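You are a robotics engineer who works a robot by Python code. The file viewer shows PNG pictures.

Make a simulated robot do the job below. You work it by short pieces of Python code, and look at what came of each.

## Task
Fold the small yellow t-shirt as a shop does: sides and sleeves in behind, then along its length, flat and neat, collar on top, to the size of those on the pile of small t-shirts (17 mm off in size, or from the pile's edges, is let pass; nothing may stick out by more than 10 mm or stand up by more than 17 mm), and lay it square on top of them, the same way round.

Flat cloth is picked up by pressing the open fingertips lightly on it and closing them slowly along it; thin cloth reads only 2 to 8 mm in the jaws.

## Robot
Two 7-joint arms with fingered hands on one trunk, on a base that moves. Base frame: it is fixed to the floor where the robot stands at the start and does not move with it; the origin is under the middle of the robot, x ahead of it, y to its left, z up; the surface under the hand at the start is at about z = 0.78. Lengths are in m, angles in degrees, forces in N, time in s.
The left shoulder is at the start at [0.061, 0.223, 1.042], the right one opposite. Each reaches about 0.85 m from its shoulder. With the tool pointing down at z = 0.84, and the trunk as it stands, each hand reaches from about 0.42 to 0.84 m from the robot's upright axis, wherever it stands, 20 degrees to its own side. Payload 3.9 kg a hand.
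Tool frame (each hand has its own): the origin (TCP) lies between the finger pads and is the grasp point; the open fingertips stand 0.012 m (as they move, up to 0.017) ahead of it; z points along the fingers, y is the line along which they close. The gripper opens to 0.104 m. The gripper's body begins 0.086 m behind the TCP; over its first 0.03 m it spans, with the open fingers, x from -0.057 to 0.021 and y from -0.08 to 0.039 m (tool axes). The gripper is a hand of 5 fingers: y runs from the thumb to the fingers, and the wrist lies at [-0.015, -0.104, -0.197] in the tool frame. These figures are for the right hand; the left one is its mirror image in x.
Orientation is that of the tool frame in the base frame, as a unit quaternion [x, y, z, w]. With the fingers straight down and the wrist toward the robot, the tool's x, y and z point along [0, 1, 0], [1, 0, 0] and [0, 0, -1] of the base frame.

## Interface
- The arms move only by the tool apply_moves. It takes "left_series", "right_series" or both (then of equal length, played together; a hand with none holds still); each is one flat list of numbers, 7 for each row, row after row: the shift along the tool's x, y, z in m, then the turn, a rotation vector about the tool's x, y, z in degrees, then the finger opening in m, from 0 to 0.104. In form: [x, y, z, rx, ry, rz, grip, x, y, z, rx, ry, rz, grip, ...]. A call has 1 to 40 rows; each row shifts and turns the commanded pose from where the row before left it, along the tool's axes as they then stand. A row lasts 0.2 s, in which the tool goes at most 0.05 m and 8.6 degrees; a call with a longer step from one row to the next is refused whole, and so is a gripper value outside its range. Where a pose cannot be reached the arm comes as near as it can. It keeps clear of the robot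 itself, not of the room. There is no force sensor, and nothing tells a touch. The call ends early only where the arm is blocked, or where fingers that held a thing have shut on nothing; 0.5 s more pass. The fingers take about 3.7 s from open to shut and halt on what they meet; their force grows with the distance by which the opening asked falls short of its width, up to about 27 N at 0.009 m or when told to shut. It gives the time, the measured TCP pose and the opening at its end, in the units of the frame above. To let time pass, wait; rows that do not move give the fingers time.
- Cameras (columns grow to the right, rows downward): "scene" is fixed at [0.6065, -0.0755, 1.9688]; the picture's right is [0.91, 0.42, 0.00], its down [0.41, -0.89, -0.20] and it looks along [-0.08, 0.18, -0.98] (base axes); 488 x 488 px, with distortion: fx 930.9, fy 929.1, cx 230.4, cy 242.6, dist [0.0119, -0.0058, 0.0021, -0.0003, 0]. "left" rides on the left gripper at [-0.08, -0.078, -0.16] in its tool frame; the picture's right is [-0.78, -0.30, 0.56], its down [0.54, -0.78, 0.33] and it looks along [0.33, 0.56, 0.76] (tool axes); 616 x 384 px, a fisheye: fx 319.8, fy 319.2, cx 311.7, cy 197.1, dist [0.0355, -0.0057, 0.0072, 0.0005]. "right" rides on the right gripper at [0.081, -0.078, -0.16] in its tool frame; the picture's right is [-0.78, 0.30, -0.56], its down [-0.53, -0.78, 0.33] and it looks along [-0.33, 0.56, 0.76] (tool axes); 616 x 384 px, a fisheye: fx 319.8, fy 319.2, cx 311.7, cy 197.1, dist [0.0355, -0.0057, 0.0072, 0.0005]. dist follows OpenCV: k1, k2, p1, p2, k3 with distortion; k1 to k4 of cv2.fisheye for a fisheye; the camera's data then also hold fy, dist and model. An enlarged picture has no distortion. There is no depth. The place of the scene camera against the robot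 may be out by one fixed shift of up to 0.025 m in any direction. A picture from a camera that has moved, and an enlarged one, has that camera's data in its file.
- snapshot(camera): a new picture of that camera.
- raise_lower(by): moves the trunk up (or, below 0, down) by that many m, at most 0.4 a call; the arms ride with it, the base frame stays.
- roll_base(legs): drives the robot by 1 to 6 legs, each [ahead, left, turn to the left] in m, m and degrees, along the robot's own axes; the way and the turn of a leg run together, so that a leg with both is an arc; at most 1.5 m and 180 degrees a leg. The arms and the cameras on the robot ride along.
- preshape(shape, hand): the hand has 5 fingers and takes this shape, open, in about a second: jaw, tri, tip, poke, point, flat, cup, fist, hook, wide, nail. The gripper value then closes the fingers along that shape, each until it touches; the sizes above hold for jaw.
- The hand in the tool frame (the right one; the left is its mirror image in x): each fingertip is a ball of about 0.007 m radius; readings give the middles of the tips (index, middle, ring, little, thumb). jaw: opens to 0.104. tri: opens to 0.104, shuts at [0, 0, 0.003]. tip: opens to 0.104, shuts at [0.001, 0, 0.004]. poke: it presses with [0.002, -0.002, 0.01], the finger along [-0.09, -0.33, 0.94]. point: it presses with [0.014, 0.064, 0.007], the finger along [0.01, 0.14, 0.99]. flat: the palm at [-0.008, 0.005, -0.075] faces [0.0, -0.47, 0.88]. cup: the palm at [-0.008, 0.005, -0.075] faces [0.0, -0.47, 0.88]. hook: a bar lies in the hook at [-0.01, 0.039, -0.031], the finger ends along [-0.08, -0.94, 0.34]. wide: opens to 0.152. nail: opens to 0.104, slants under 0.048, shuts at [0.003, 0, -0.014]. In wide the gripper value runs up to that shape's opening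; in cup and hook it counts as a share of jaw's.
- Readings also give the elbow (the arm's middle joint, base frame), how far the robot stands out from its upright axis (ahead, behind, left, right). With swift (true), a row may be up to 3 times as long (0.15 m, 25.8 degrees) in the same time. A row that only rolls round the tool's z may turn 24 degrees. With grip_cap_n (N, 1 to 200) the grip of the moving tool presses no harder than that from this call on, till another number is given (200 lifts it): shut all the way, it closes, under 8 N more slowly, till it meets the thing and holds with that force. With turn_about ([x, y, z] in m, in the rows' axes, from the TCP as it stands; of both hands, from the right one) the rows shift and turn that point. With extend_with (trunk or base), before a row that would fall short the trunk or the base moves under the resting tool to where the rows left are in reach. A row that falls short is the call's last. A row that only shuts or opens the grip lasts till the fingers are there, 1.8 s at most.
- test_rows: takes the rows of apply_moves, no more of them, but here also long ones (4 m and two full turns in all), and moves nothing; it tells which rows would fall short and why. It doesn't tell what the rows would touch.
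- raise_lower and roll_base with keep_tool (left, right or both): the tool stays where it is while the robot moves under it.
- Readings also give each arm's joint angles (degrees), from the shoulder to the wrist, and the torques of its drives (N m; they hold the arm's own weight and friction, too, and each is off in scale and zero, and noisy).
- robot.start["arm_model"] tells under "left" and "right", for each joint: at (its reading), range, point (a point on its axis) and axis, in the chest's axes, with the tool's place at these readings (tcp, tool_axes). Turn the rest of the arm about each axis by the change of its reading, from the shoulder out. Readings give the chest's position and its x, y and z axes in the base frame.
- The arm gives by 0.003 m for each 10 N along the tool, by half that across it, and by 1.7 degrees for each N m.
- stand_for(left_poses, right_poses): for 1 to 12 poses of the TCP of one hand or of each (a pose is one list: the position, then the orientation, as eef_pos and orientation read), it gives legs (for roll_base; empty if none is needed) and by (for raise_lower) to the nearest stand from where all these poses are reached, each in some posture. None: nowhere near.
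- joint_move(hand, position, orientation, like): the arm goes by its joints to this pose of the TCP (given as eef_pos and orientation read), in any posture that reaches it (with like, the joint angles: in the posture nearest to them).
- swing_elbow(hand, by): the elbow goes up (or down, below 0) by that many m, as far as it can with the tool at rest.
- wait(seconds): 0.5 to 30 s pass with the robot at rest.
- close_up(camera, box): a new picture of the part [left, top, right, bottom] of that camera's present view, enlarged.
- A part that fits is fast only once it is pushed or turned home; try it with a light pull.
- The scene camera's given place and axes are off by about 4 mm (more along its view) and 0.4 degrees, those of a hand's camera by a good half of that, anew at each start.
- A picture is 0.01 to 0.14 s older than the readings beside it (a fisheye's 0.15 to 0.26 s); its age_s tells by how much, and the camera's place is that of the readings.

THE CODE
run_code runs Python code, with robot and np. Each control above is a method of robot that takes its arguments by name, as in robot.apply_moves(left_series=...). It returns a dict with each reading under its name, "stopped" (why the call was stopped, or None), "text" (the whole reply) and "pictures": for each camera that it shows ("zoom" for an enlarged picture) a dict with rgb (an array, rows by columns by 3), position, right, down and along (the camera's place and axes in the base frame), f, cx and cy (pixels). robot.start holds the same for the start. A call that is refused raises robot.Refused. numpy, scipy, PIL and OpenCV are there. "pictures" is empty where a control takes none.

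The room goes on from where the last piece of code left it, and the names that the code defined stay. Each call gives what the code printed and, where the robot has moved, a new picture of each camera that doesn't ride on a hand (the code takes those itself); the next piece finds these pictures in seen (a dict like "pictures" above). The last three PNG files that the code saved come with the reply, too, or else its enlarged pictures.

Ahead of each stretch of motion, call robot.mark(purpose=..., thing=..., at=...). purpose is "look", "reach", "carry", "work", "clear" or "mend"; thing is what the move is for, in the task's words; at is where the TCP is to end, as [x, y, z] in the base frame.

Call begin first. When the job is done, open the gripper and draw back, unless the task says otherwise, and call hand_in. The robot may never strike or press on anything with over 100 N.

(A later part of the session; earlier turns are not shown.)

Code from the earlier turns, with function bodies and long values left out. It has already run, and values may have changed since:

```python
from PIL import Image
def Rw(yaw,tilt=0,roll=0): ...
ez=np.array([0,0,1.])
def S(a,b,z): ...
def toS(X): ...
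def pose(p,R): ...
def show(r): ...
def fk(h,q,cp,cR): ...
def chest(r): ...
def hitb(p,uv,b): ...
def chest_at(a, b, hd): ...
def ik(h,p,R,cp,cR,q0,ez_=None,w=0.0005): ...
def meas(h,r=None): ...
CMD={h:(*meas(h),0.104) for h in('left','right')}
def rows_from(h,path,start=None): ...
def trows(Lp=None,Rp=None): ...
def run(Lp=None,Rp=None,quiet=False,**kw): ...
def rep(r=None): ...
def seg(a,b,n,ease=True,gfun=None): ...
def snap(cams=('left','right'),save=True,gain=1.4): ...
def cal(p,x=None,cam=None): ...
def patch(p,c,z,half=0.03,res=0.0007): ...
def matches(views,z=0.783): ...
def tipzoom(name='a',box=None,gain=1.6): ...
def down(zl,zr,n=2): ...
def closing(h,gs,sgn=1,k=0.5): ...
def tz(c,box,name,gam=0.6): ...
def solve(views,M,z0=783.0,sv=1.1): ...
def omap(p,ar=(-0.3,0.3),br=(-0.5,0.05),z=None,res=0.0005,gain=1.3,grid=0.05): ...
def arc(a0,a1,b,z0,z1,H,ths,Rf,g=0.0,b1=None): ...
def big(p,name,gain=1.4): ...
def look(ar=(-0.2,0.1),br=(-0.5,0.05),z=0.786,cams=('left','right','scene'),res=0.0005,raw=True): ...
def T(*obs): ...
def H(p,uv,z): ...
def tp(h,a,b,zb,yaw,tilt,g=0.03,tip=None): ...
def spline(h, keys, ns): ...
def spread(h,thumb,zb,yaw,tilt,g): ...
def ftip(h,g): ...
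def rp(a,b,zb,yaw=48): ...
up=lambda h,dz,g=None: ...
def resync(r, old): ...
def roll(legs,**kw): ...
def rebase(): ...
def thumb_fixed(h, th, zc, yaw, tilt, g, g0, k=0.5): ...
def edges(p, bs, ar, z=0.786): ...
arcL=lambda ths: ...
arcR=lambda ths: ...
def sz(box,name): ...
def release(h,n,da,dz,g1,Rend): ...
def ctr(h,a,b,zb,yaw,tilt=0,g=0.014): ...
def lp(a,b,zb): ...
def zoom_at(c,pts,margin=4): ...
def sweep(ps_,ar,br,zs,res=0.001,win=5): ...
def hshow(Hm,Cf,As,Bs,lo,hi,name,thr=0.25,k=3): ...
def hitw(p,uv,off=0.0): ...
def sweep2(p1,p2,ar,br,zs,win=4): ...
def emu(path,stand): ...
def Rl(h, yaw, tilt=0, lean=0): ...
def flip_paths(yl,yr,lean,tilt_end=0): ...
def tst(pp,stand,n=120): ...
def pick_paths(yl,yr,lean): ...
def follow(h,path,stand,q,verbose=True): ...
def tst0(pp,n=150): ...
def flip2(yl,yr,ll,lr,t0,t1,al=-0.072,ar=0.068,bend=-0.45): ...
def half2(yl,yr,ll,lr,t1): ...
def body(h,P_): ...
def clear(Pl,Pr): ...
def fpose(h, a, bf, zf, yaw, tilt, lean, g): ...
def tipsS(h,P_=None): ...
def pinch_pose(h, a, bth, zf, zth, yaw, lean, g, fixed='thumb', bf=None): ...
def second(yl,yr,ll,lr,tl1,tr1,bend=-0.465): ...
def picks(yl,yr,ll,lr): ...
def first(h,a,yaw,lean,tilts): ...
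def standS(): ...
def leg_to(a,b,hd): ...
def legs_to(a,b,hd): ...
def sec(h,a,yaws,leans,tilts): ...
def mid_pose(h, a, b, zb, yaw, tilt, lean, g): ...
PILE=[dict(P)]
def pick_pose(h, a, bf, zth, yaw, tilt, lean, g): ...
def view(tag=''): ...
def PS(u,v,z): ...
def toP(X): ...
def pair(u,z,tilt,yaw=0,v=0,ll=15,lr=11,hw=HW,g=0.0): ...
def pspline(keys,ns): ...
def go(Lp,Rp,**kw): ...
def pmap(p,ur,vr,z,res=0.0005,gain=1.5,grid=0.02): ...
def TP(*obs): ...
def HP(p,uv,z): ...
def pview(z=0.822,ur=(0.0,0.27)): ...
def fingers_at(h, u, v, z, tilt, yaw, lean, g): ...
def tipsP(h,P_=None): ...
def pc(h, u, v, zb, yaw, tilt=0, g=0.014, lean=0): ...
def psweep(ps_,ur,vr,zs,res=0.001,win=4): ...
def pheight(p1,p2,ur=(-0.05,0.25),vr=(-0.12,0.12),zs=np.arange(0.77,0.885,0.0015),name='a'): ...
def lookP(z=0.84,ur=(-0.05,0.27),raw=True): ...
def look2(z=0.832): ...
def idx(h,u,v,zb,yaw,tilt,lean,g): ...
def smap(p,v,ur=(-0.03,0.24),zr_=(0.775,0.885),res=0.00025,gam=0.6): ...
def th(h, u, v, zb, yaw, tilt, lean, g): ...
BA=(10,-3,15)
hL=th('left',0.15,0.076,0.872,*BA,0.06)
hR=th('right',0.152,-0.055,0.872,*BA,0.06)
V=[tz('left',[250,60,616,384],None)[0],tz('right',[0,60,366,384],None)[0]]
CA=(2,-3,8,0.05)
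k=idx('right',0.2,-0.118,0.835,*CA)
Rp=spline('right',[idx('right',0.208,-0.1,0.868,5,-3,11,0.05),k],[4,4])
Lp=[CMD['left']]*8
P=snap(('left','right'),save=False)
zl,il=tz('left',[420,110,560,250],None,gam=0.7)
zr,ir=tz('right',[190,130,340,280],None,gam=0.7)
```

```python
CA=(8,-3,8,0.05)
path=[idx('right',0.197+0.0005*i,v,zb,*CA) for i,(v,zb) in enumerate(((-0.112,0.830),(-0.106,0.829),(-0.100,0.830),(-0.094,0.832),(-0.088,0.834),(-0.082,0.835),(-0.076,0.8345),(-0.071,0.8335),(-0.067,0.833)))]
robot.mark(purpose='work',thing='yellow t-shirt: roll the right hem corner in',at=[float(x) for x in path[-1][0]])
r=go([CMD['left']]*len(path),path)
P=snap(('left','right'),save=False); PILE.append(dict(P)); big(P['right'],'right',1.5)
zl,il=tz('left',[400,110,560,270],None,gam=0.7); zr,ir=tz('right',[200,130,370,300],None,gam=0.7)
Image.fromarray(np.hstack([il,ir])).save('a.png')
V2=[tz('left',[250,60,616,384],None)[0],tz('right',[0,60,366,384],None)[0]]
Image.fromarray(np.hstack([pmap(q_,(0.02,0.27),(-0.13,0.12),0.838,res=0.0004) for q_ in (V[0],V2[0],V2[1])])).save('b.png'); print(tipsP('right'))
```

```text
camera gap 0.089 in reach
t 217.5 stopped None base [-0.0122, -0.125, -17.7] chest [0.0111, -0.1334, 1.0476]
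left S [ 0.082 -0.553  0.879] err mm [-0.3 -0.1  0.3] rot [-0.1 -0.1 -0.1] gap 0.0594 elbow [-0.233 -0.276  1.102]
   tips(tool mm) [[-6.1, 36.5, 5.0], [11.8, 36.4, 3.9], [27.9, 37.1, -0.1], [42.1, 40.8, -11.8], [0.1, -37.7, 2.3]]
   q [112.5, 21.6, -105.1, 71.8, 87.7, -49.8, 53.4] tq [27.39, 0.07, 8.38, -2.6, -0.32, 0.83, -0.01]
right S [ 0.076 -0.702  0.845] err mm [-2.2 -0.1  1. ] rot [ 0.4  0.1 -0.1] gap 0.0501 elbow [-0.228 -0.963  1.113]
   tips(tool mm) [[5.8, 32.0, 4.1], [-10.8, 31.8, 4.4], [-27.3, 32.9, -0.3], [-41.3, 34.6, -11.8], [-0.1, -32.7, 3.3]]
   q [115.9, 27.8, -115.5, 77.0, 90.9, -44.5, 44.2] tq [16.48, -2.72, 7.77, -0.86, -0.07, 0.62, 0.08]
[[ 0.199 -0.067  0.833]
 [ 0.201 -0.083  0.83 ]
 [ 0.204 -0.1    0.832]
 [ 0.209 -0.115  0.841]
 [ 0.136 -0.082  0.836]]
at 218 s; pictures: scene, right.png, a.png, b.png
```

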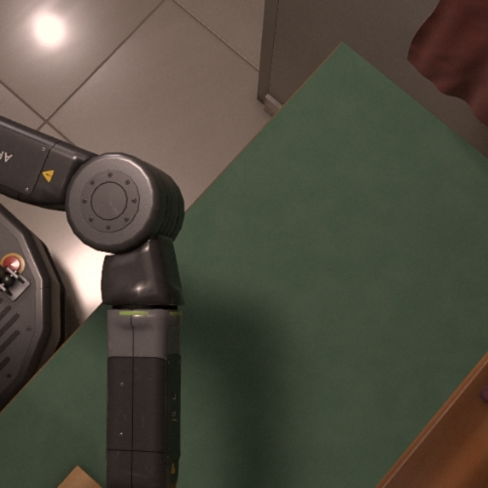

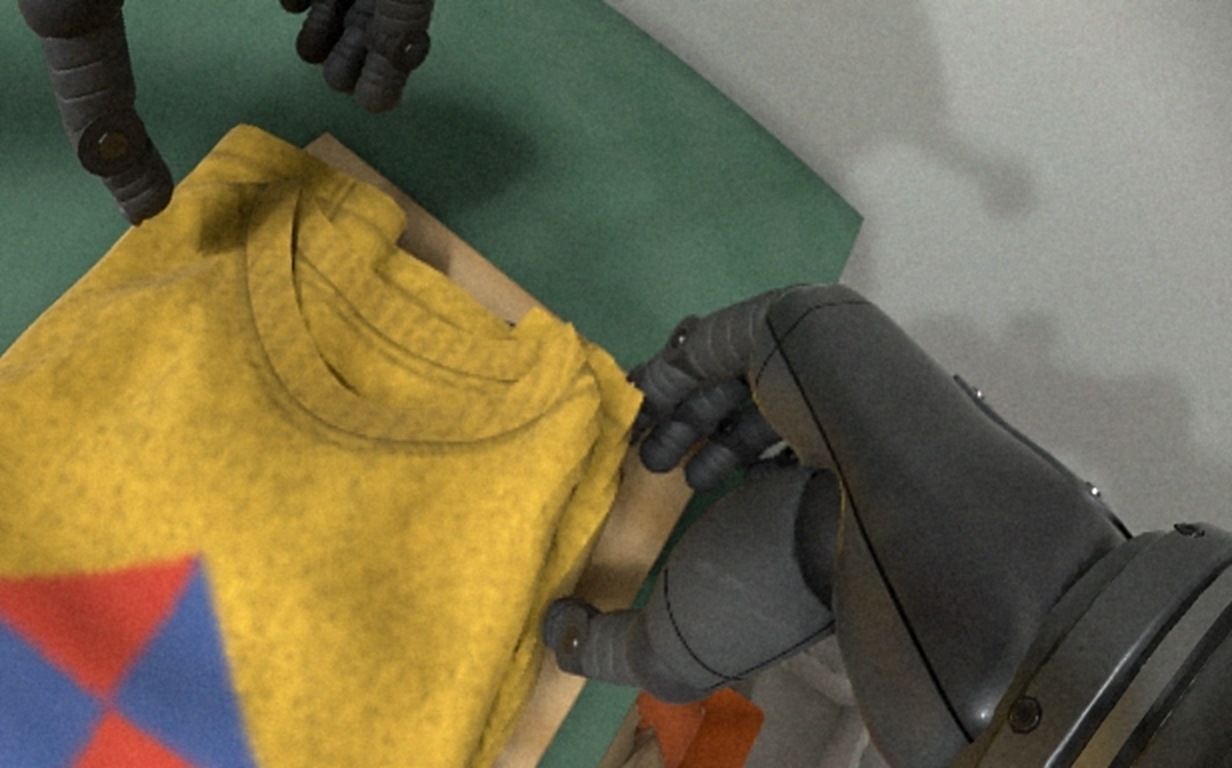

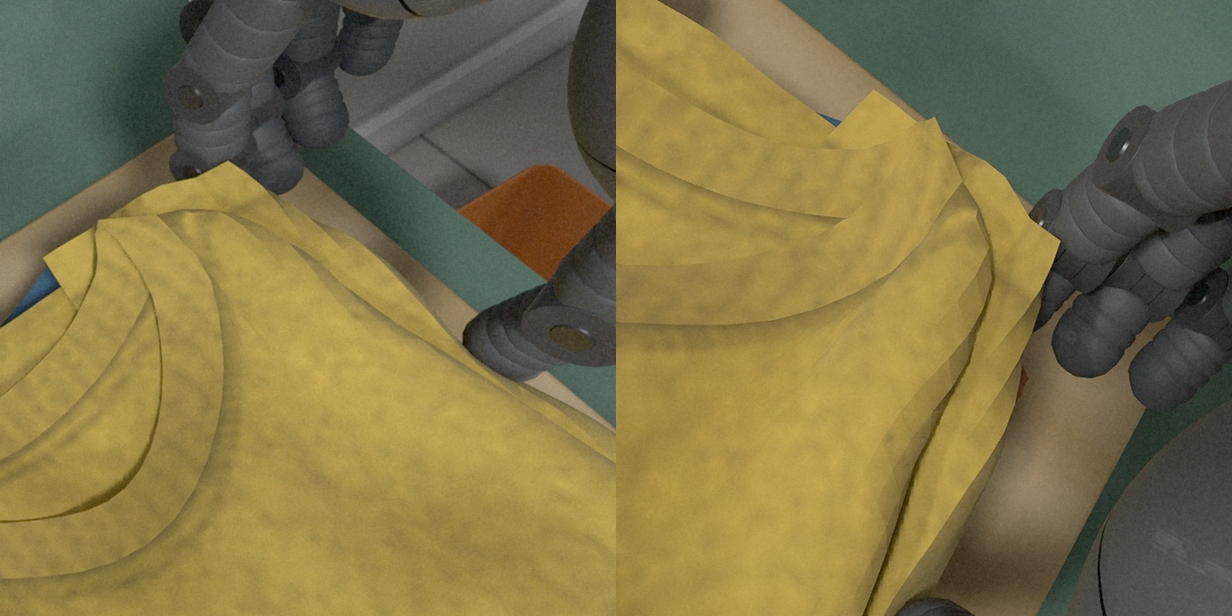

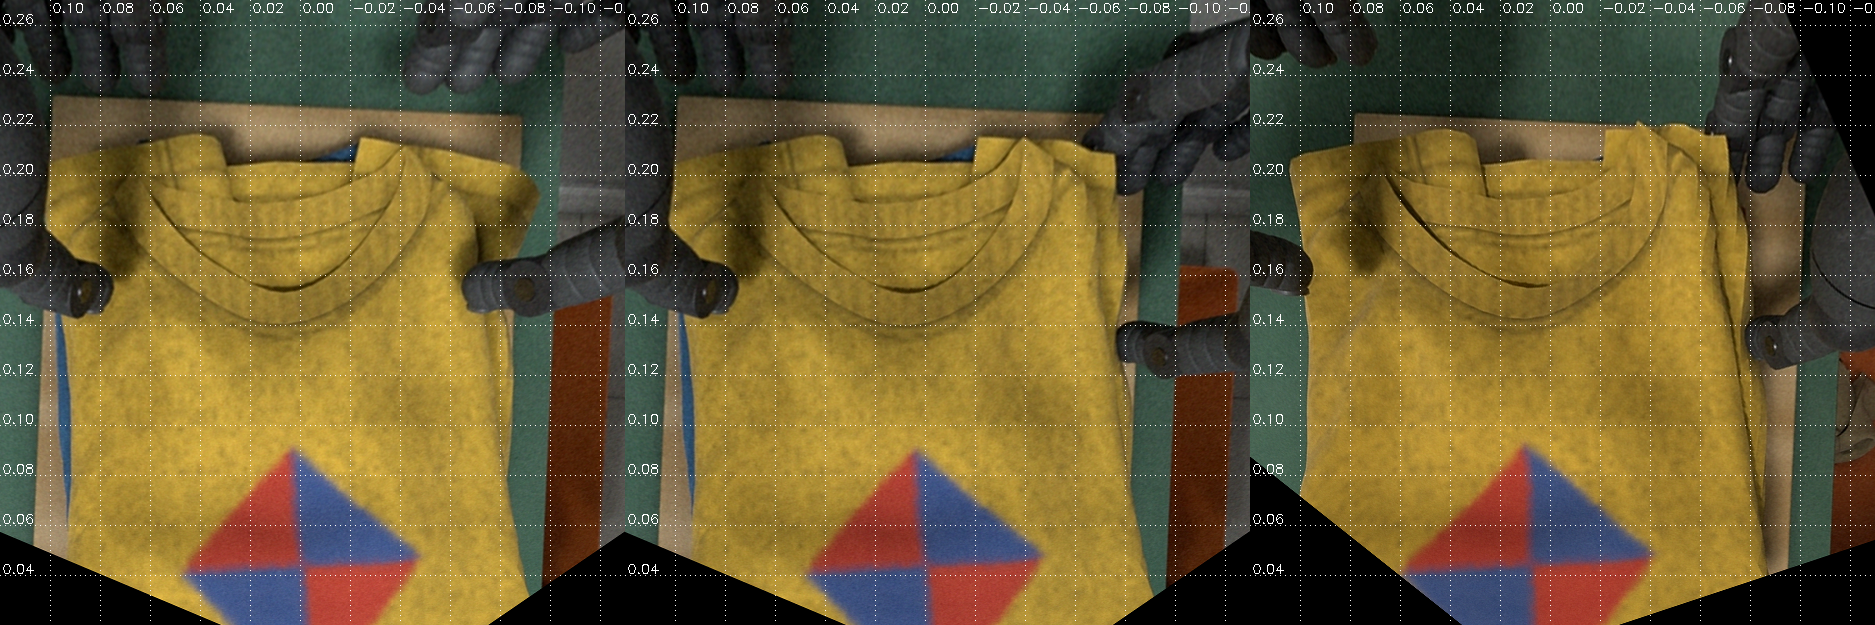

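```python
Rp=spline('right',[idx('right',0.222,-0.070,0.833,6,-3,8,0.055),idx('right',0.228,-0.066,0.858,8,-3,12,0.06),hR],[4,3,4]); Lp=[CMD['left']]*len(Rp)
robot.mark(purpose='reach',thing='shoulders of the yellow t-shirt, to draw the collar level with the pile',at=[float(x) for x in hR[0]])
r=go(Lp,Rp)
P=snap(('left','right'),save=False); PILE.append(dict(P)); big(P['left'],'left',1.5)
zl,il=tz('left',[400,110,560,270],None,gam=0.7); zr,ir=tz('right',[220,200,370,350],None,gam=0.7)
Image.fromarray(np.hstack([il,ir])).save('a.png')
V2=[tz('left',[250,60,616,384],None)[0],tz('right',[0,60,366,384],None)[0]]
Image.fromarray(np.hstack([pmap(q_,(0.02,0.27),(-0.13,0.12),0.838,res=0.0004) for q_ in (V[0],V2[0],V2[1])])).save('b.png')
```

```text
camera gap 0.072 in reach
t 220.1 stopped None base [-0.0122, -0.125, -17.7] chest [0.0118, -0.1332, 1.0466]
left S [ 0.082 -0.553  0.879] err mm [-0.2  0.4  0.4] rot [-0.1 -0.1 -0.1] gap 0.0594 elbow [-0.234 -0.275  1.101]
   tips(tool mm) [[-6.1, 36.5, 5.0], [11.8, 36.4, 3.9], [27.9, 37.1, -0.1], [42.1, 40.8, -11.8], [0.1, -37.7, 2.3]]
   q [112.7, 21.7, -105.1, 71.9, 87.7, -49.9, 53.5] tq [27.28, 0.92, 8.24, -2.39, -0.26, 0.9, 0.01]
right S [ 0.092 -0.671  0.879] err mm [-3.1  0.5  0.7] rot [ 0.3 -0.1  0. ] gap 0.0588 elbow [-0.219 -0.947  1.107]
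   tips(tool mm) [[5.5, 37.7, 3.9], [-11.0, 36.4, 4.9], [-28.2, 37.8, -0.6], [-42.7, 39.5, -11.2], [-0.3, -37.5, 3.6]]
   q [114.4, 25.1, -109.2, 68.7, 101.1, -46.5, 34.8] tq [17.78, -1.43, 7.35, -0.83, -0.13, 0.79, 0.08]
at 220 s; pictures: scene, left.png, a.png, b.png
```

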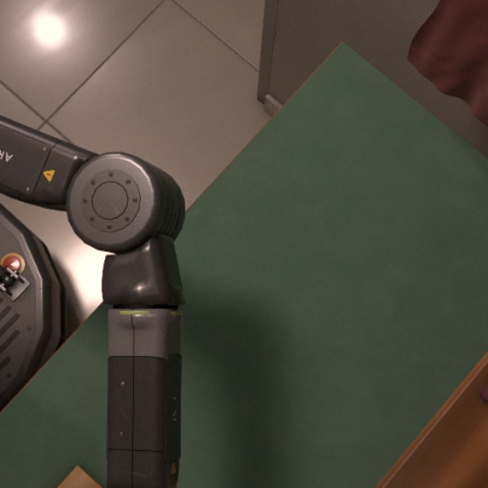

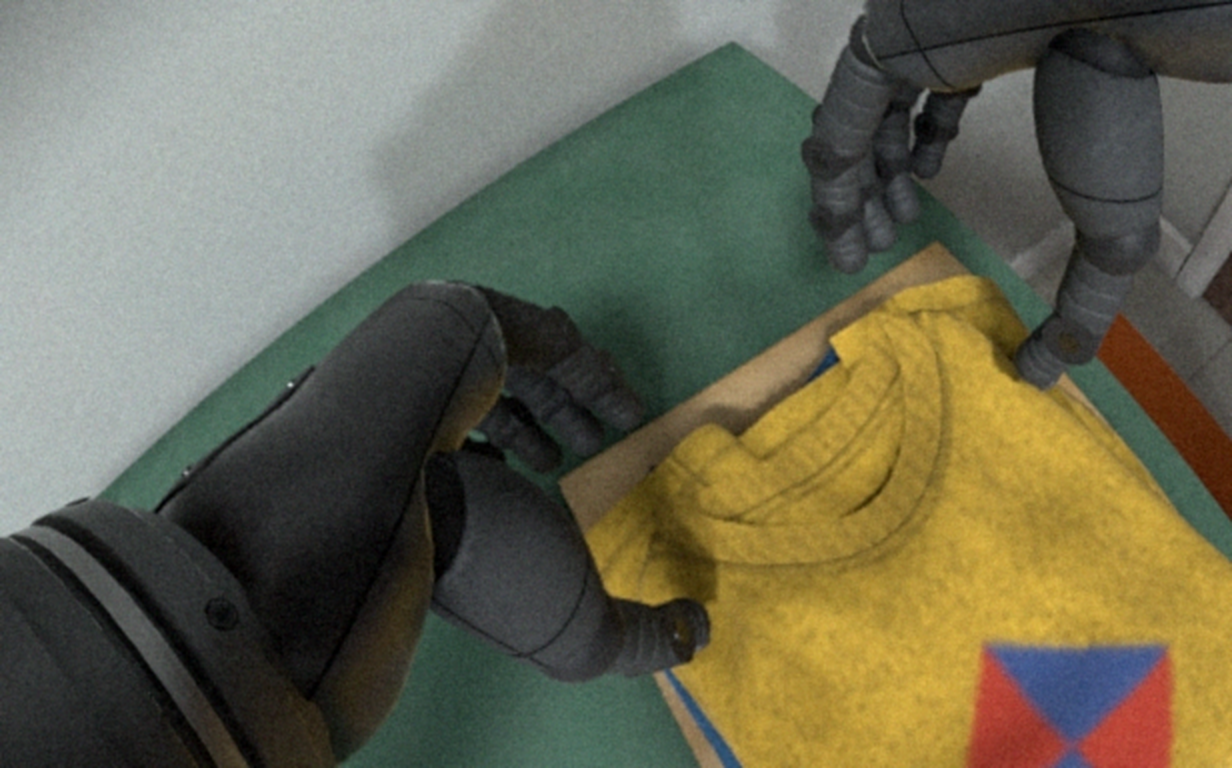

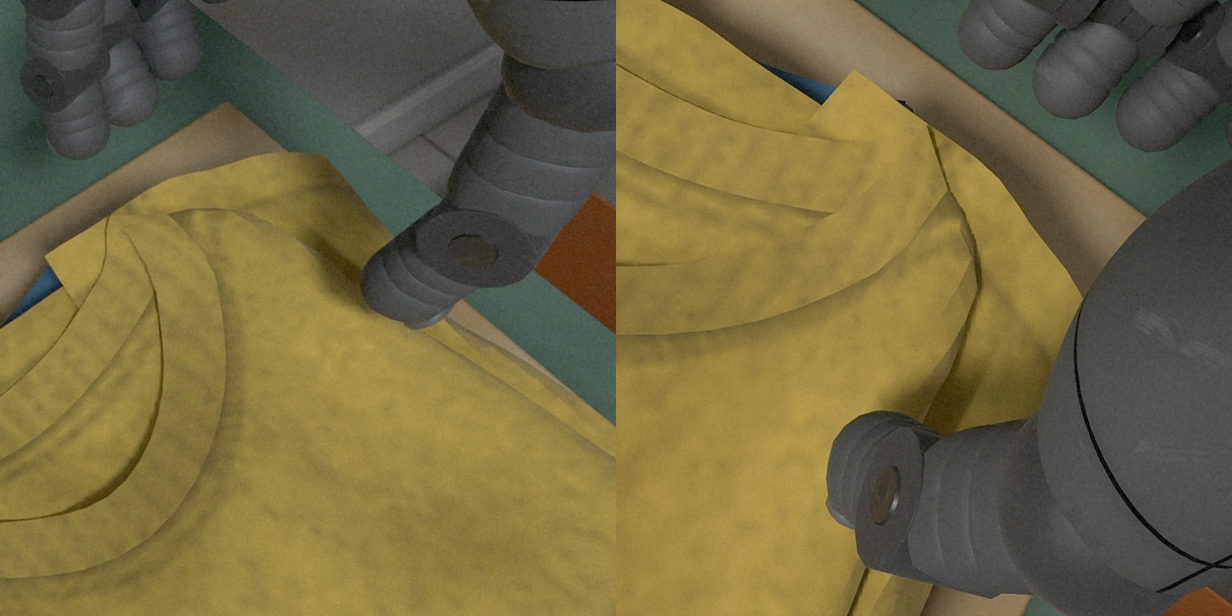

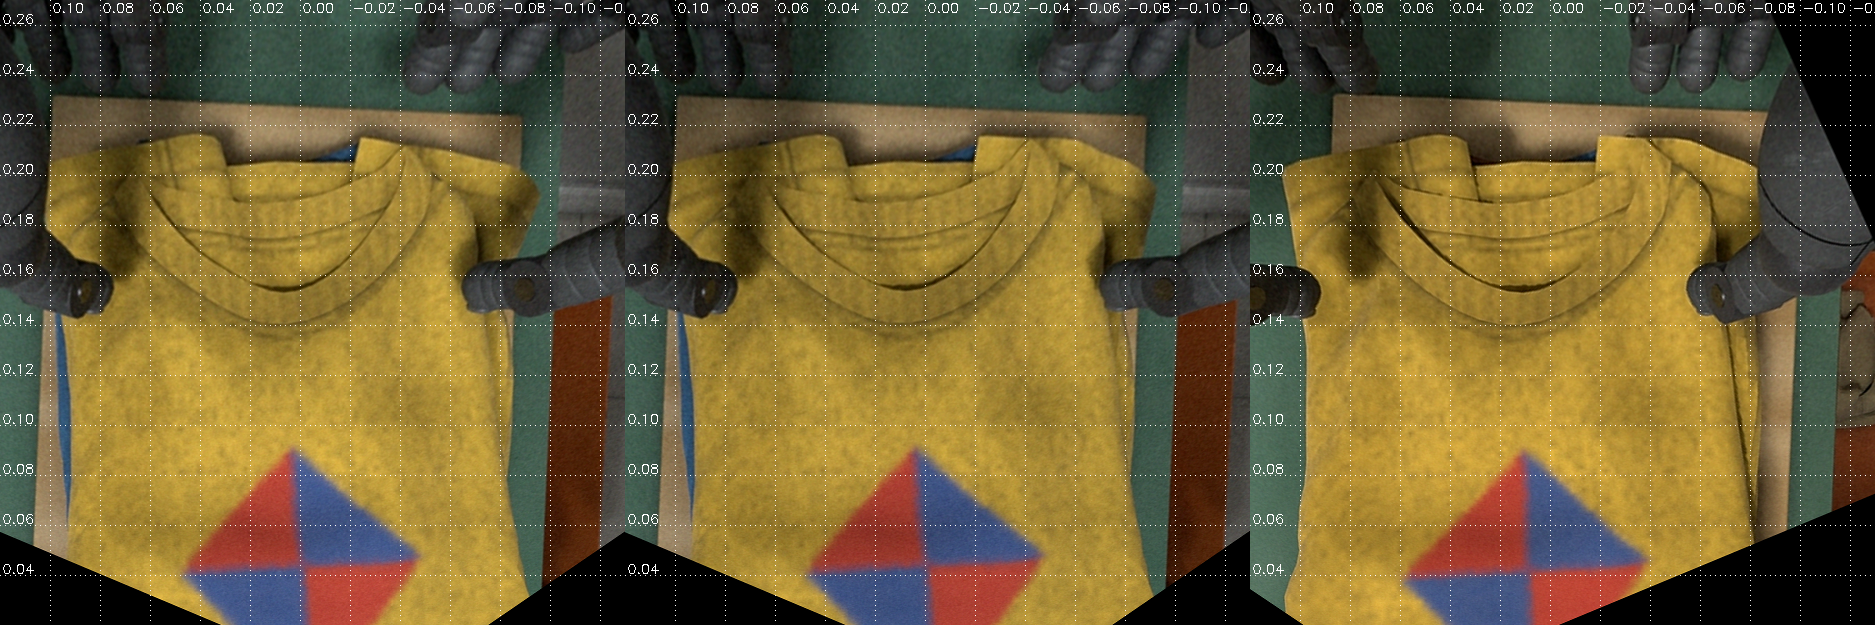

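```python
DA=(33,-12,0,0.05)
dL=idx('left',0.195,0.093,0.8265,*DA); dR=idx('right',0.200,-0.077,0.8265,*DA)
eL=idx('left',0.198,0.074,0.827,*DA); eR=idx('right',0.203,-0.052,0.827,*DA)
print(tipsP('left',dL),tipsP('right',dR),tipsP('right',eR)[4],clear(eL,eR))
Lp=spline('left',[(dL[0]+0.028*ez,dL[1],dL[2]),dL],[5,5]); Rp=spline('right',[(dR[0]+0.028*ez,dR[1],dR[2]),dR],[5,5])
robot.mark(purpose='reach',thing='flaps at the hem corners of the yellow t-shirt',at=[float(x) for x in dR[0]])
r=go(Lp,Rp)
def corners():
    P=snap(('left','right'),save=False); PILE.append(dict(P))
    a1=tz('left',[260,160,400,300],None,gam=0.6)[1]; a2=tz('right',[220,160,360,300],None,gam=0.6)[1]
    Image.fromarray(np.hstack([a1,a2])).save('a.png')
    V2=[tz('left',[250,40,616,384],None)[0],tz('right',[0,40,366,384],None)[0]]
    Image.fromarray(np.hstack([pmap(q_,(0.02,0.27),(-0.13,0.13),0.836,res=0.0004) for q_ in V2])).save('b.png'); print(tipsP('left')[:2],tipsP('right')[:2]); return P,V2
if r: P,V2=corners()
```

```text
[[0.195 0.093 0.827]
 [0.204 0.107 0.827]
 [0.214 0.12  0.83 ]
 [0.227 0.131 0.842]
 [0.145 0.132 0.841]] [[ 0.2   -0.077  0.827]
 [ 0.209 -0.091  0.827]
 [ 0.219 -0.104  0.83 ]
 [ 0.232 -0.115  0.842]
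 [ 0.15  -0.116  0.841]] [ 0.153 -0.091  0.842] (np.float64(0.033), (0, 0), np.float64(0.081))
camera gap 0.091 in reach
t 222.8 stopped None base [-0.0121, -0.125, -17.7] chest [0.0095, -0.1328, 1.0475]
left S [ 0.065 -0.512  0.849] err mm [ 1.2 -1.6  6.3] rot [-0.7 -0.3 -0.1] gap 0.0493 elbow [-0.228 -0.286  1.087]
   tips(tool mm) [[-5.4, 30.3, 3.5], [11.0, 32.1, 3.6], [28.1, 33.7, 0.1], [41.4, 33.7, -12.7], [-0.2, -32.4, 2.5]]
   q [109.6, 19.8, -103.3, 63.8, 96.1, -59.8, 14.9] tq [19.07, 0.64, 2.47, -0.84, -0.11, -0.9, -0.09]
right S [ 0.087 -0.721  0.849] err mm [-0.8  1.1  6.4] rot [-0.6 -0.  -0.2] gap 0.0493 elbow [-0.211 -0.932  1.089]
   tips(tool mm) [[6.0, 30.5, 3.9], [-11.2, 31.8, 3.9], [-26.5, 32.6, -0.7], [-42.4, 33.6, -12.2], [0.6, -33.7, 3.6]]
   q [110.3, 22.3, -106.2, 58.1, 105.7, -58.9, -3.2] tq [12.73, -1.89, 3.58, 0.57, 0.07, -0.47, 0.02]
[[0.195 0.092 0.833]
 [0.205 0.105 0.832]] [[ 0.198 -0.076  0.832]
 [ 0.208 -0.09   0.832]]
at 223 s; pictures: scene, a.png, b.png
```

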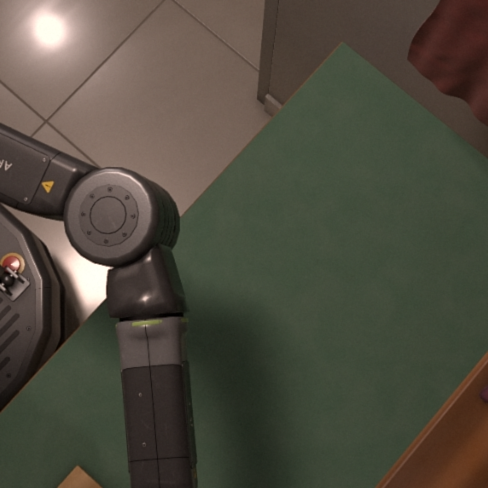

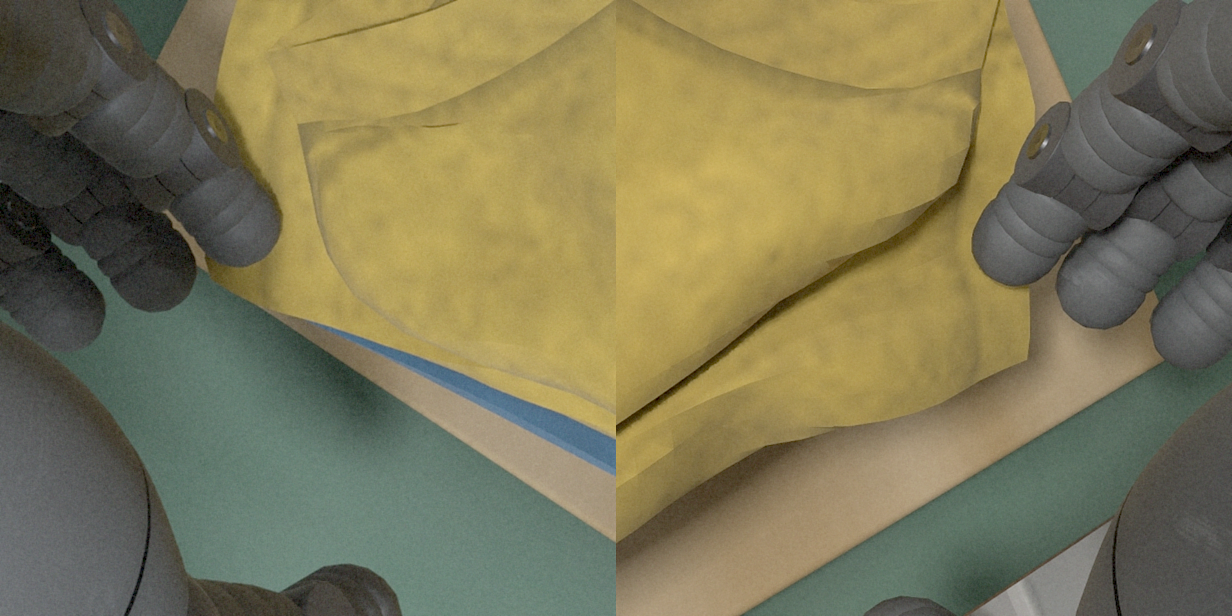

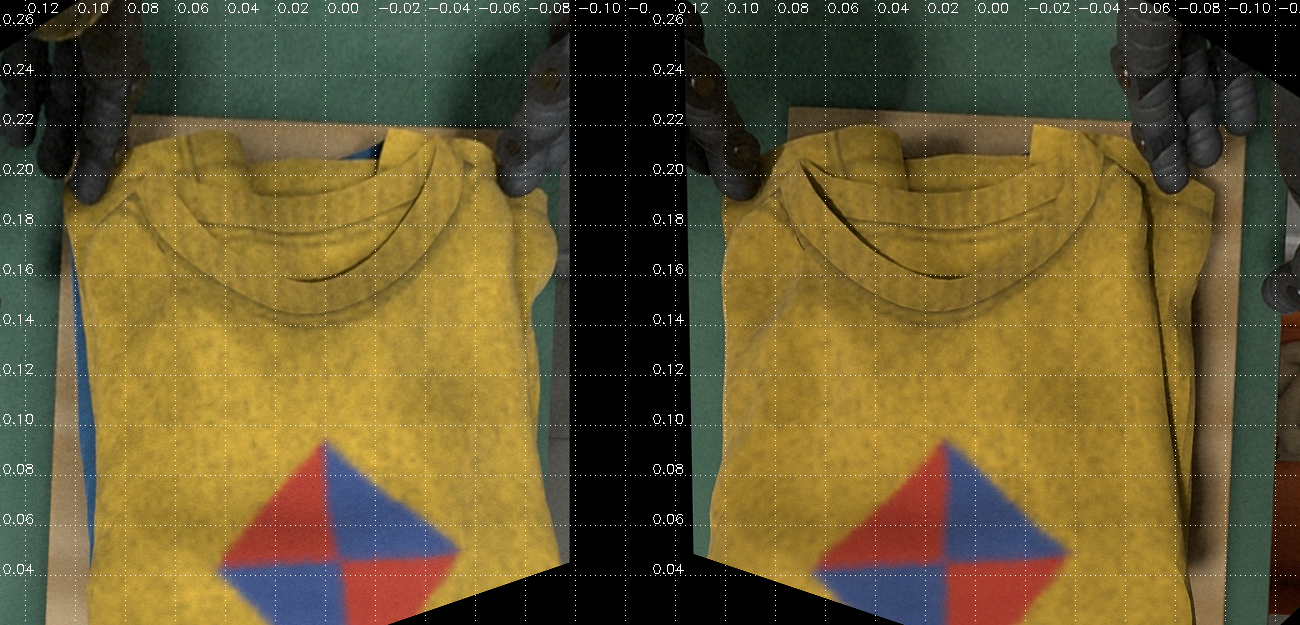

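```python
l0=idx('left',0.195,0.092,0.8312,*DA); r0=idx('right',0.199,-0.076,0.8312,*DA)
eL=idx('left',0.197,0.075,0.8312,*DA); eR=idx('right',0.203,-0.051,0.8312,*DA)
Lp=[l0,l0]+seg(l0,eL,8); Rp=[r0,r0]+seg(r0,eR,8)
robot.mark(purpose='work',thing='yellow t-shirt: roll both hem corners in by their flaps',at=[float(x) for x in eR[0]])
r=go(Lp,Rp)
if r: P,V2=corners()
```

```text
camera gap 0.081 in reach
t 225.2 stopped None base [-0.0121, -0.125, -17.7] chest [0.0104, -0.1327, 1.0473]
left S [ 0.067 -0.527  0.851] err mm [0.3 1.2 3.5] rot [-0.2 -0.1 -0.2] gap 0.0498 elbow [-0.223 -0.301  1.087]
   tips(tool mm) [[-6.0, 32.1, 4.1], [11.0, 32.1, 3.6], [28.1, 33.7, 0.1], [41.4, 33.7, -12.7], [-0.2, -32.4, 2.5]]
   q [109.5, 17.1, -102.8, 61.6, 95.9, -60.9, 15.5] tq [22.72, -2.2, 5.82, -0.76, 0.34, 0.73, 0.07]
right S [ 0.086 -0.697  0.851] err mm [-2.1 -0.9  3.1] rot [-0.1 -0.1 -0.1] gap 0.0504 elbow [-0.207 -0.914  1.089]
   tips(tool mm) [[6.7, 33.7, 4.1], [-11.2, 31.8, 3.9], [-26.5, 32.6, -0.7], [-42.4, 33.6, -12.2], [0.6, -33.7, 3.6]]
   q [110.2, 19.2, -105.7, 56.6, 104.9, -59.8, -1.1] tq [15.76, -2.91, 6.17, 0.1, 0.28, 0.43, 0.14]
[[0.197 0.076 0.834]
 [0.207 0.09  0.834]] [[ 0.202 -0.05   0.833]
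 [ 0.21  -0.066  0.833]]
at 225 s; pictures: scene, a.png, b.png
```

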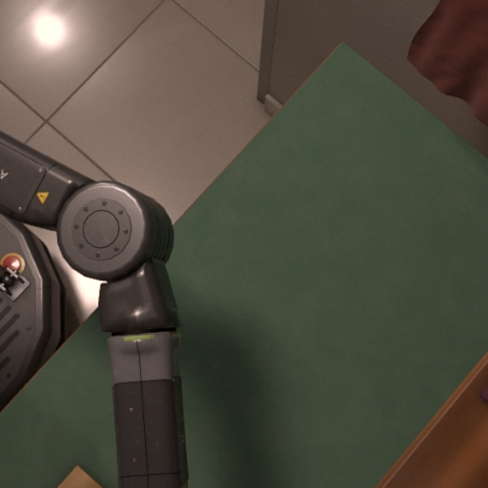

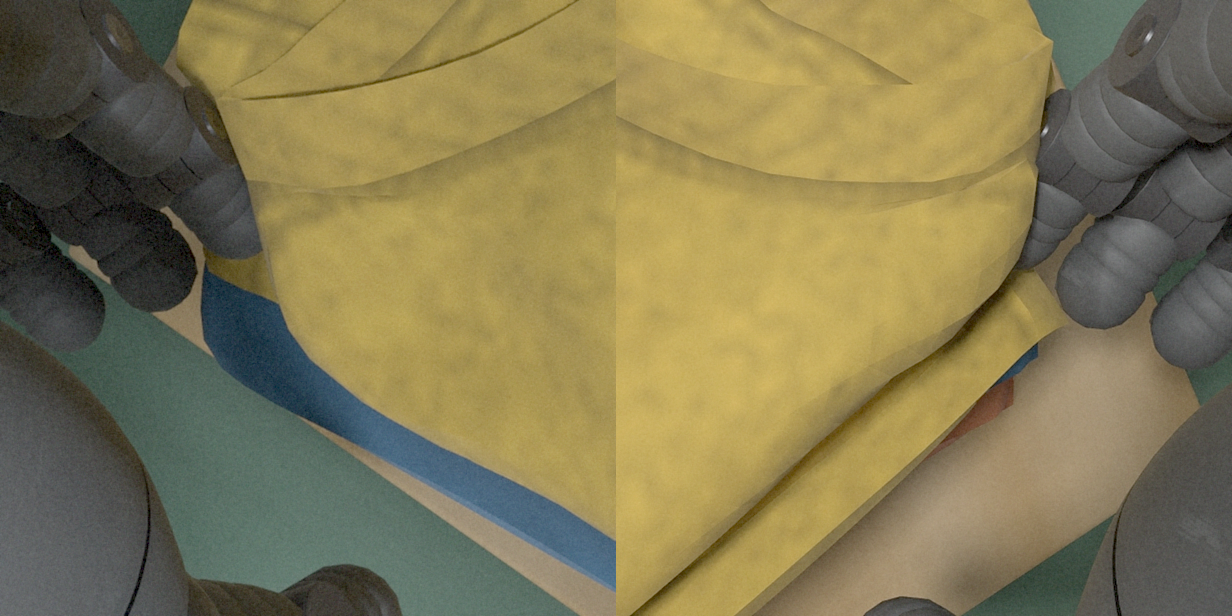

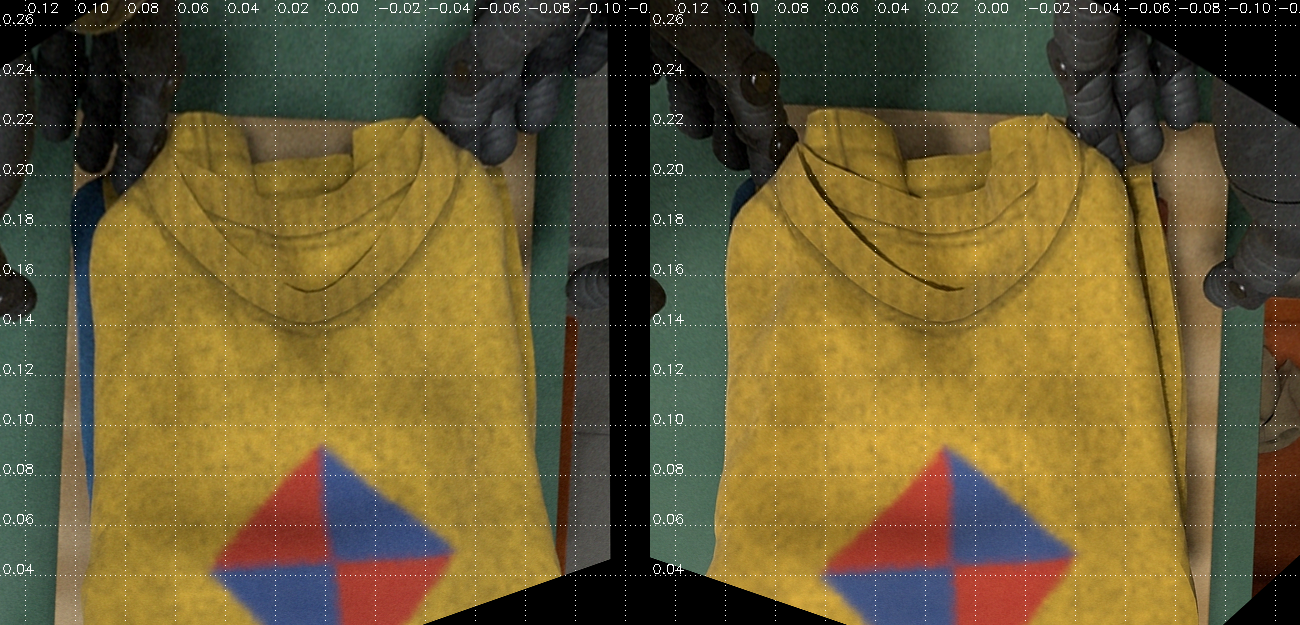

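```python
Lp=spline('left',[idx('left',0.198,0.075,0.839,*DA),idx('left',0.220,0.080,0.845,28,-10,3,0.055),hL],[2,3,6])
Rp=spline('right',[idx('right',0.204,-0.051,0.839,*DA),idx('right',0.224,-0.057,0.845,28,-10,3,0.055),hR],[2,3,6])
print([tipsP('left',q_)[4].tolist() for q_ in Lp],[tipsP('right',q_)[4].tolist() for q_ in Rp])
robot.mark(purpose='reach',thing='shoulders of the yellow t-shirt, to draw the collar level with the pile',at=[float(x) for x in hR[0]])
r=go(Lp,Rp)
if r:
    P=snap(('left','right'),save=False); PILE.append(dict(P)); big(P['left'],'left',1.5); big(P['right'],'right',1.5)
    V2=[tz('left',[250,60,616,384],None)[0],tz('right',[0,60,366,384],None)[0]]
    Image.fromarray(np.hstack([pmap(q_,(0.02,0.27),(-0.13,0.12),0.838,res=0.0004) for q_ in (V[0],V2[0],V2[1])])).save('b.png')
```

```text
[[0.1476, 0.1141, 0.8503], [0.1484, 0.1141, 0.8536], [0.1507, 0.1158, 0.8556], [0.1585, 0.1171, 0.8566], [0.1624, 0.1173, 0.858], [0.1594, 0.1156, 0.8597], [0.1588, 0.111, 0.8615], [0.158, 0.1045, 0.8636], [0.1566, 0.0964, 0.8661], [0.1541, 0.0869, 0.8689], [0.15, 0.076, 0.8722]] [[0.1537, -0.0901, 0.8503], [0.1544, -0.0902, 0.8536], [0.1562, -0.092, 0.8556], [0.163, -0.0938, 0.8566], [0.1663, -0.0943, 0.858], [0.163, -0.093, 0.8597], [0.1616, -0.0888, 0.8615], [0.1597, -0.083, 0.8636], [0.1576, -0.0755, 0.8661], [0.155, -0.0661, 0.8689], [0.152, -0.055, 0.8722]]
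camera gap 0.072 in reach
t 227.9 stopped None base [-0.0122, -0.125, -17.7] chest [0.0119, -0.1334, 1.046]
left S [ 0.082 -0.553  0.879] err mm [-0.6 -0.2  0.1] rot [ 0.2 -0.1 -0.1] gap 0.0594 elbow [-0.233 -0.276  1.1  ]
   tips(tool mm) [[-6.4, 37.6, 3.4], [11.3, 37.1, 3.3], [28.1, 37.5, -0.2], [43.4, 39.2, -11.0], [0.5, -38.4, 3.2]]
   q [112.6, 21.6, -104.7, 71.7, 87.9, -50.4, 53.2] tq [26.5, -0.34, 8.8, -3.04, -0.16, 0.77, -0.04]
right S [ 0.092 -0.672  0.879] err mm [-2.6 -0.2  0.7] rot [ 0.4  0.2 -0.3] gap 0.0599 elbow [-0.22  -0.949  1.105]
   tips(tool mm) [[5.4, 36.6, 4.2], [-11.0, 36.5, 3.2], [-27.3, 38.2, -1.0], [-43.1, 39.5, -11.5], [0.4, -38.2, 3.5]]
   q [114.2, 25.3, -108.6, 68.5, 101.3, -46.7, 34.1] tq [16.6, -2.5, 7.66, -1.14, 0.03, 0.59, -0.02]
at 228 s; pictures: scene, left.png, right.png, b.png
```

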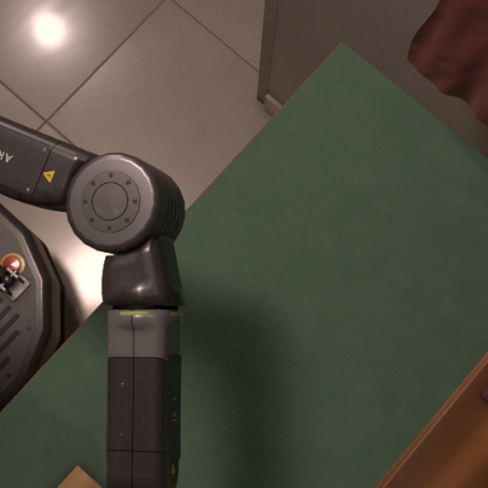

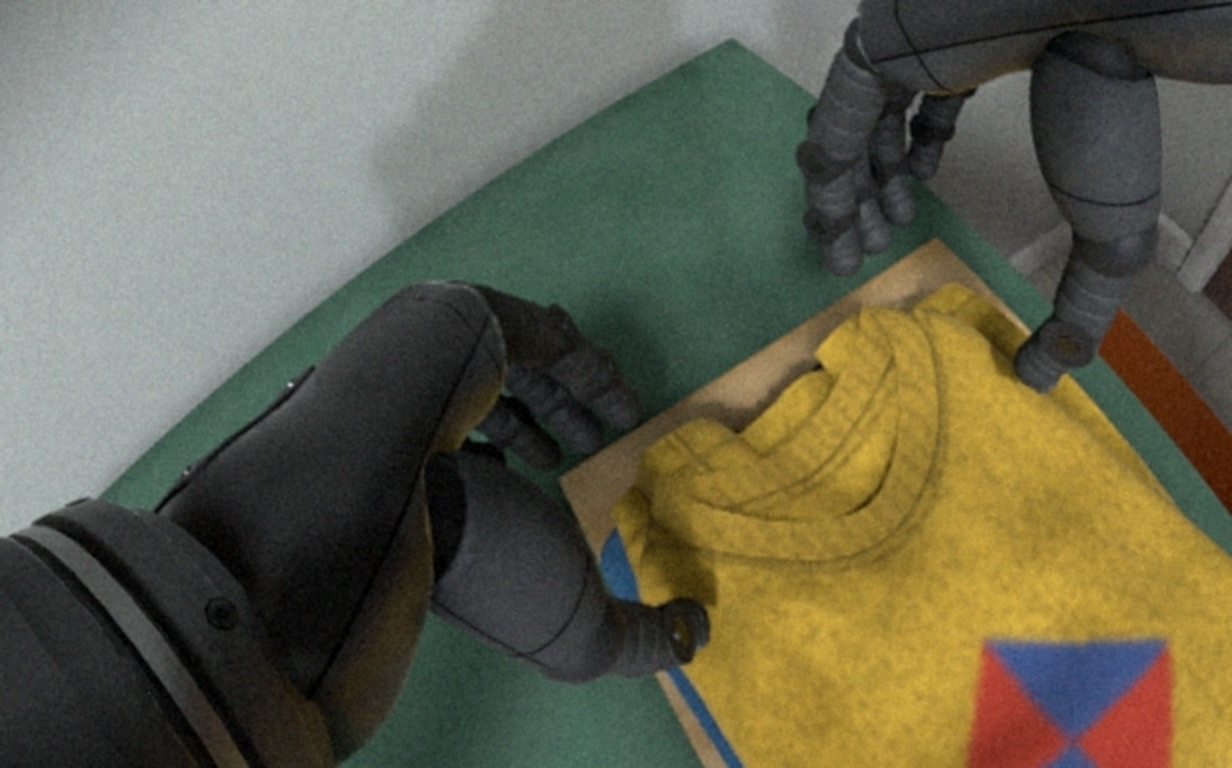

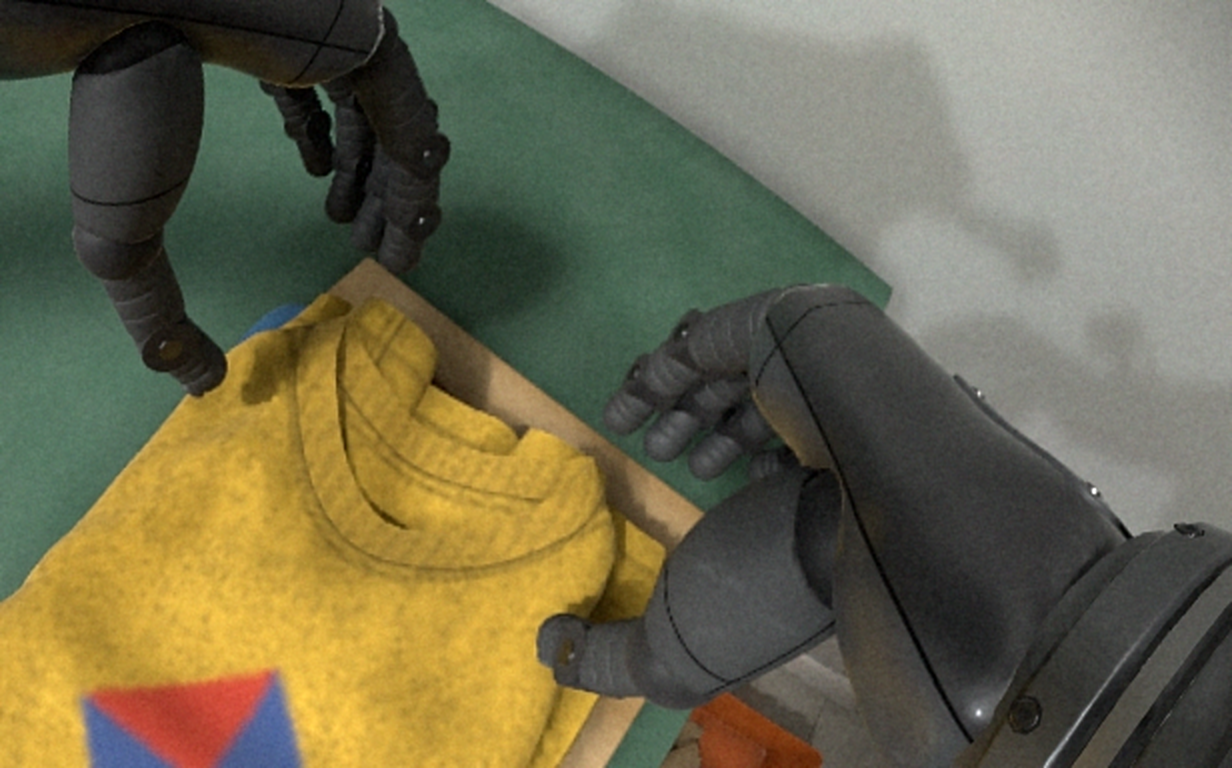

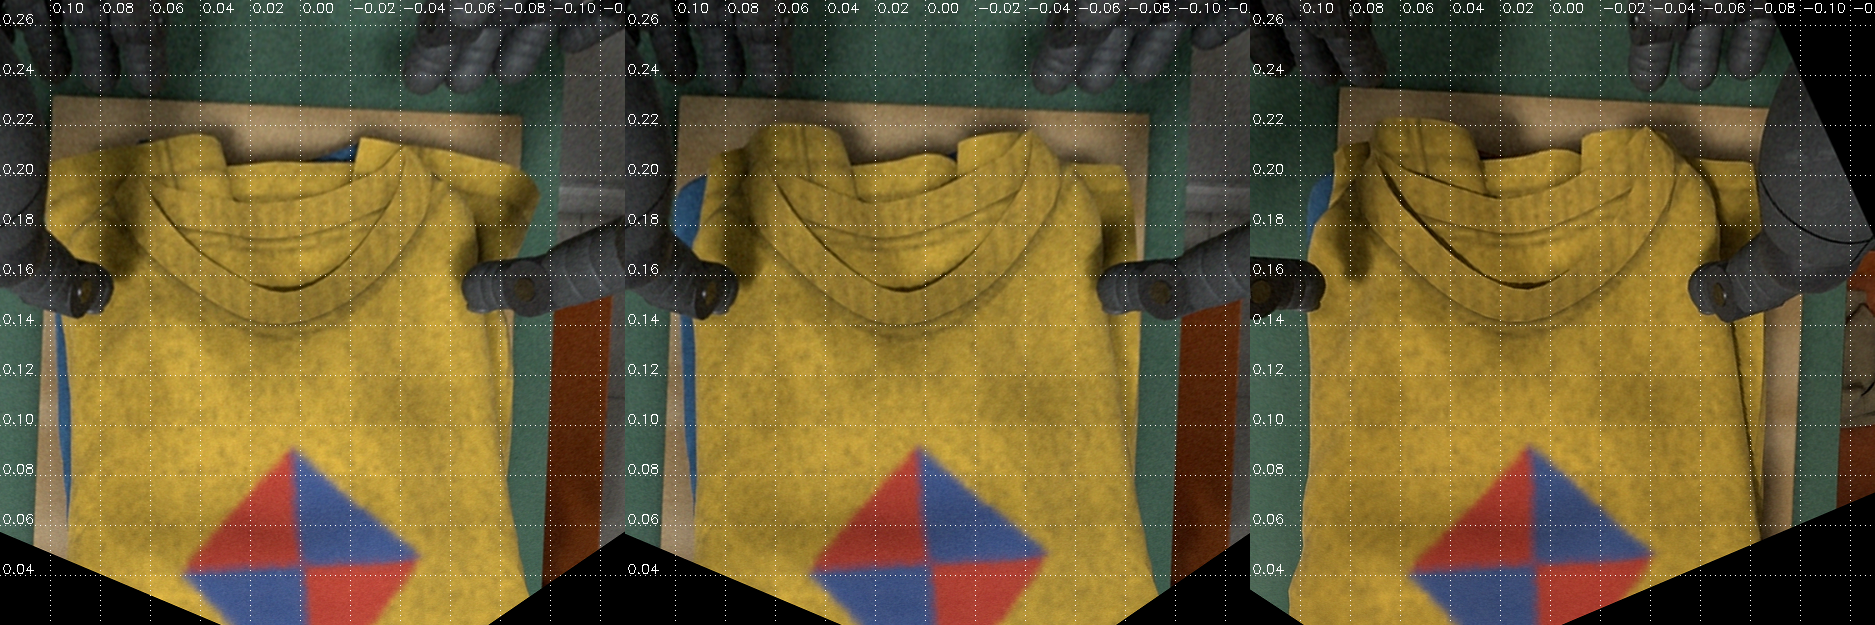

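```python
Lp=seg(CMD['left'],th('left',0.149,0.073,0.8392,*BA,0.064),5); Rp=seg(CMD['right'],th('right',0.154,-0.053,0.8392,*BA,0.063),5)
r=go(Lp,Rp)
print(tipsP('left'),tipsP('right'))
ez_=[(meas(h)[0]-CMD[h][0])[2] for h in CMD]; print(ez_)
P=snap(('left','right'),save=False); PILE.append(dict(P))
a1=tz('left',[250,150,450,350],None,gam=0.7)[1]; a2=tz('right',[170,150,370,350],None,gam=0.7)[1]; Image.fromarray(np.hstack([a1,a2])).save('a.png')
V2=[tz('left',[250,60,616,384],None)[0],tz('right',[0,60,366,384],None)[0]]
Image.fromarray(np.hstack([pmap(q_,(0.02,0.27),(-0.13,0.12),0.842,res=0.0004) for q_ in V2])).save('b.png')
```

```text
camera gap 0.066 in reach
t 229.4 stopped None base [-0.0122, -0.125, -17.7] chest [0.0114, -0.1333, 1.0467]
left S [ 0.083 -0.556  0.847] err mm [-0.5  0.1  1.1] rot [ 0.3  0.  -0.1] gap 0.063 elbow [-0.229 -0.281  1.087]
   tips(tool mm) [[-6.4, 38.4, 4.1], [11.6, 39.4, 3.2], [27.9, 38.7, -0.5], [43.3, 40.6, -12.6], [-0.3, -40.1, 3.2]]
   q [110.2, 20.7, -107.0, 71.2, 86.2, -47.0, 54.6] tq [25.43, -0.47, 7.39, -2.56, -0.18, 0.6, 0.0]
right S [ 0.095 -0.669  0.847] err mm [-2.9 -0.2  1.6] rot [ 0.5  0.1 -0.4] gap 0.0633 elbow [-0.215 -0.943  1.089]
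   tips(tool mm) [[5.7, 37.4, 3.7], [-11.7, 39.6, 4.3], [-28.1, 38.5, 0.4], [-43.5, 40.4, -11.8], [-0.1, -40.3, 3.1]]
   q [110.8, 24.4, -109.2, 67.3, 99.7, -44.0, 34.1] tq [16.05, -2.42, 6.99, -1.06, 0.01, 0.54, -0.06]
[[0.224 0.053 0.835]
 [0.228 0.07  0.832]
 [0.23  0.087 0.831]
 [0.236 0.104 0.839]
 [0.148 0.073 0.839]] [[ 0.225 -0.034  0.836]
 [ 0.23  -0.05   0.831]
 [ 0.232 -0.067  0.83 ]
 [ 0.238 -0.084  0.838]
 [ 0.15  -0.053  0.84 ]]
[np.float64(0.0010786976916771218), np.float64(0.0015525297135556837)]
at 229 s; pictures: scene, a.png, b.png
```

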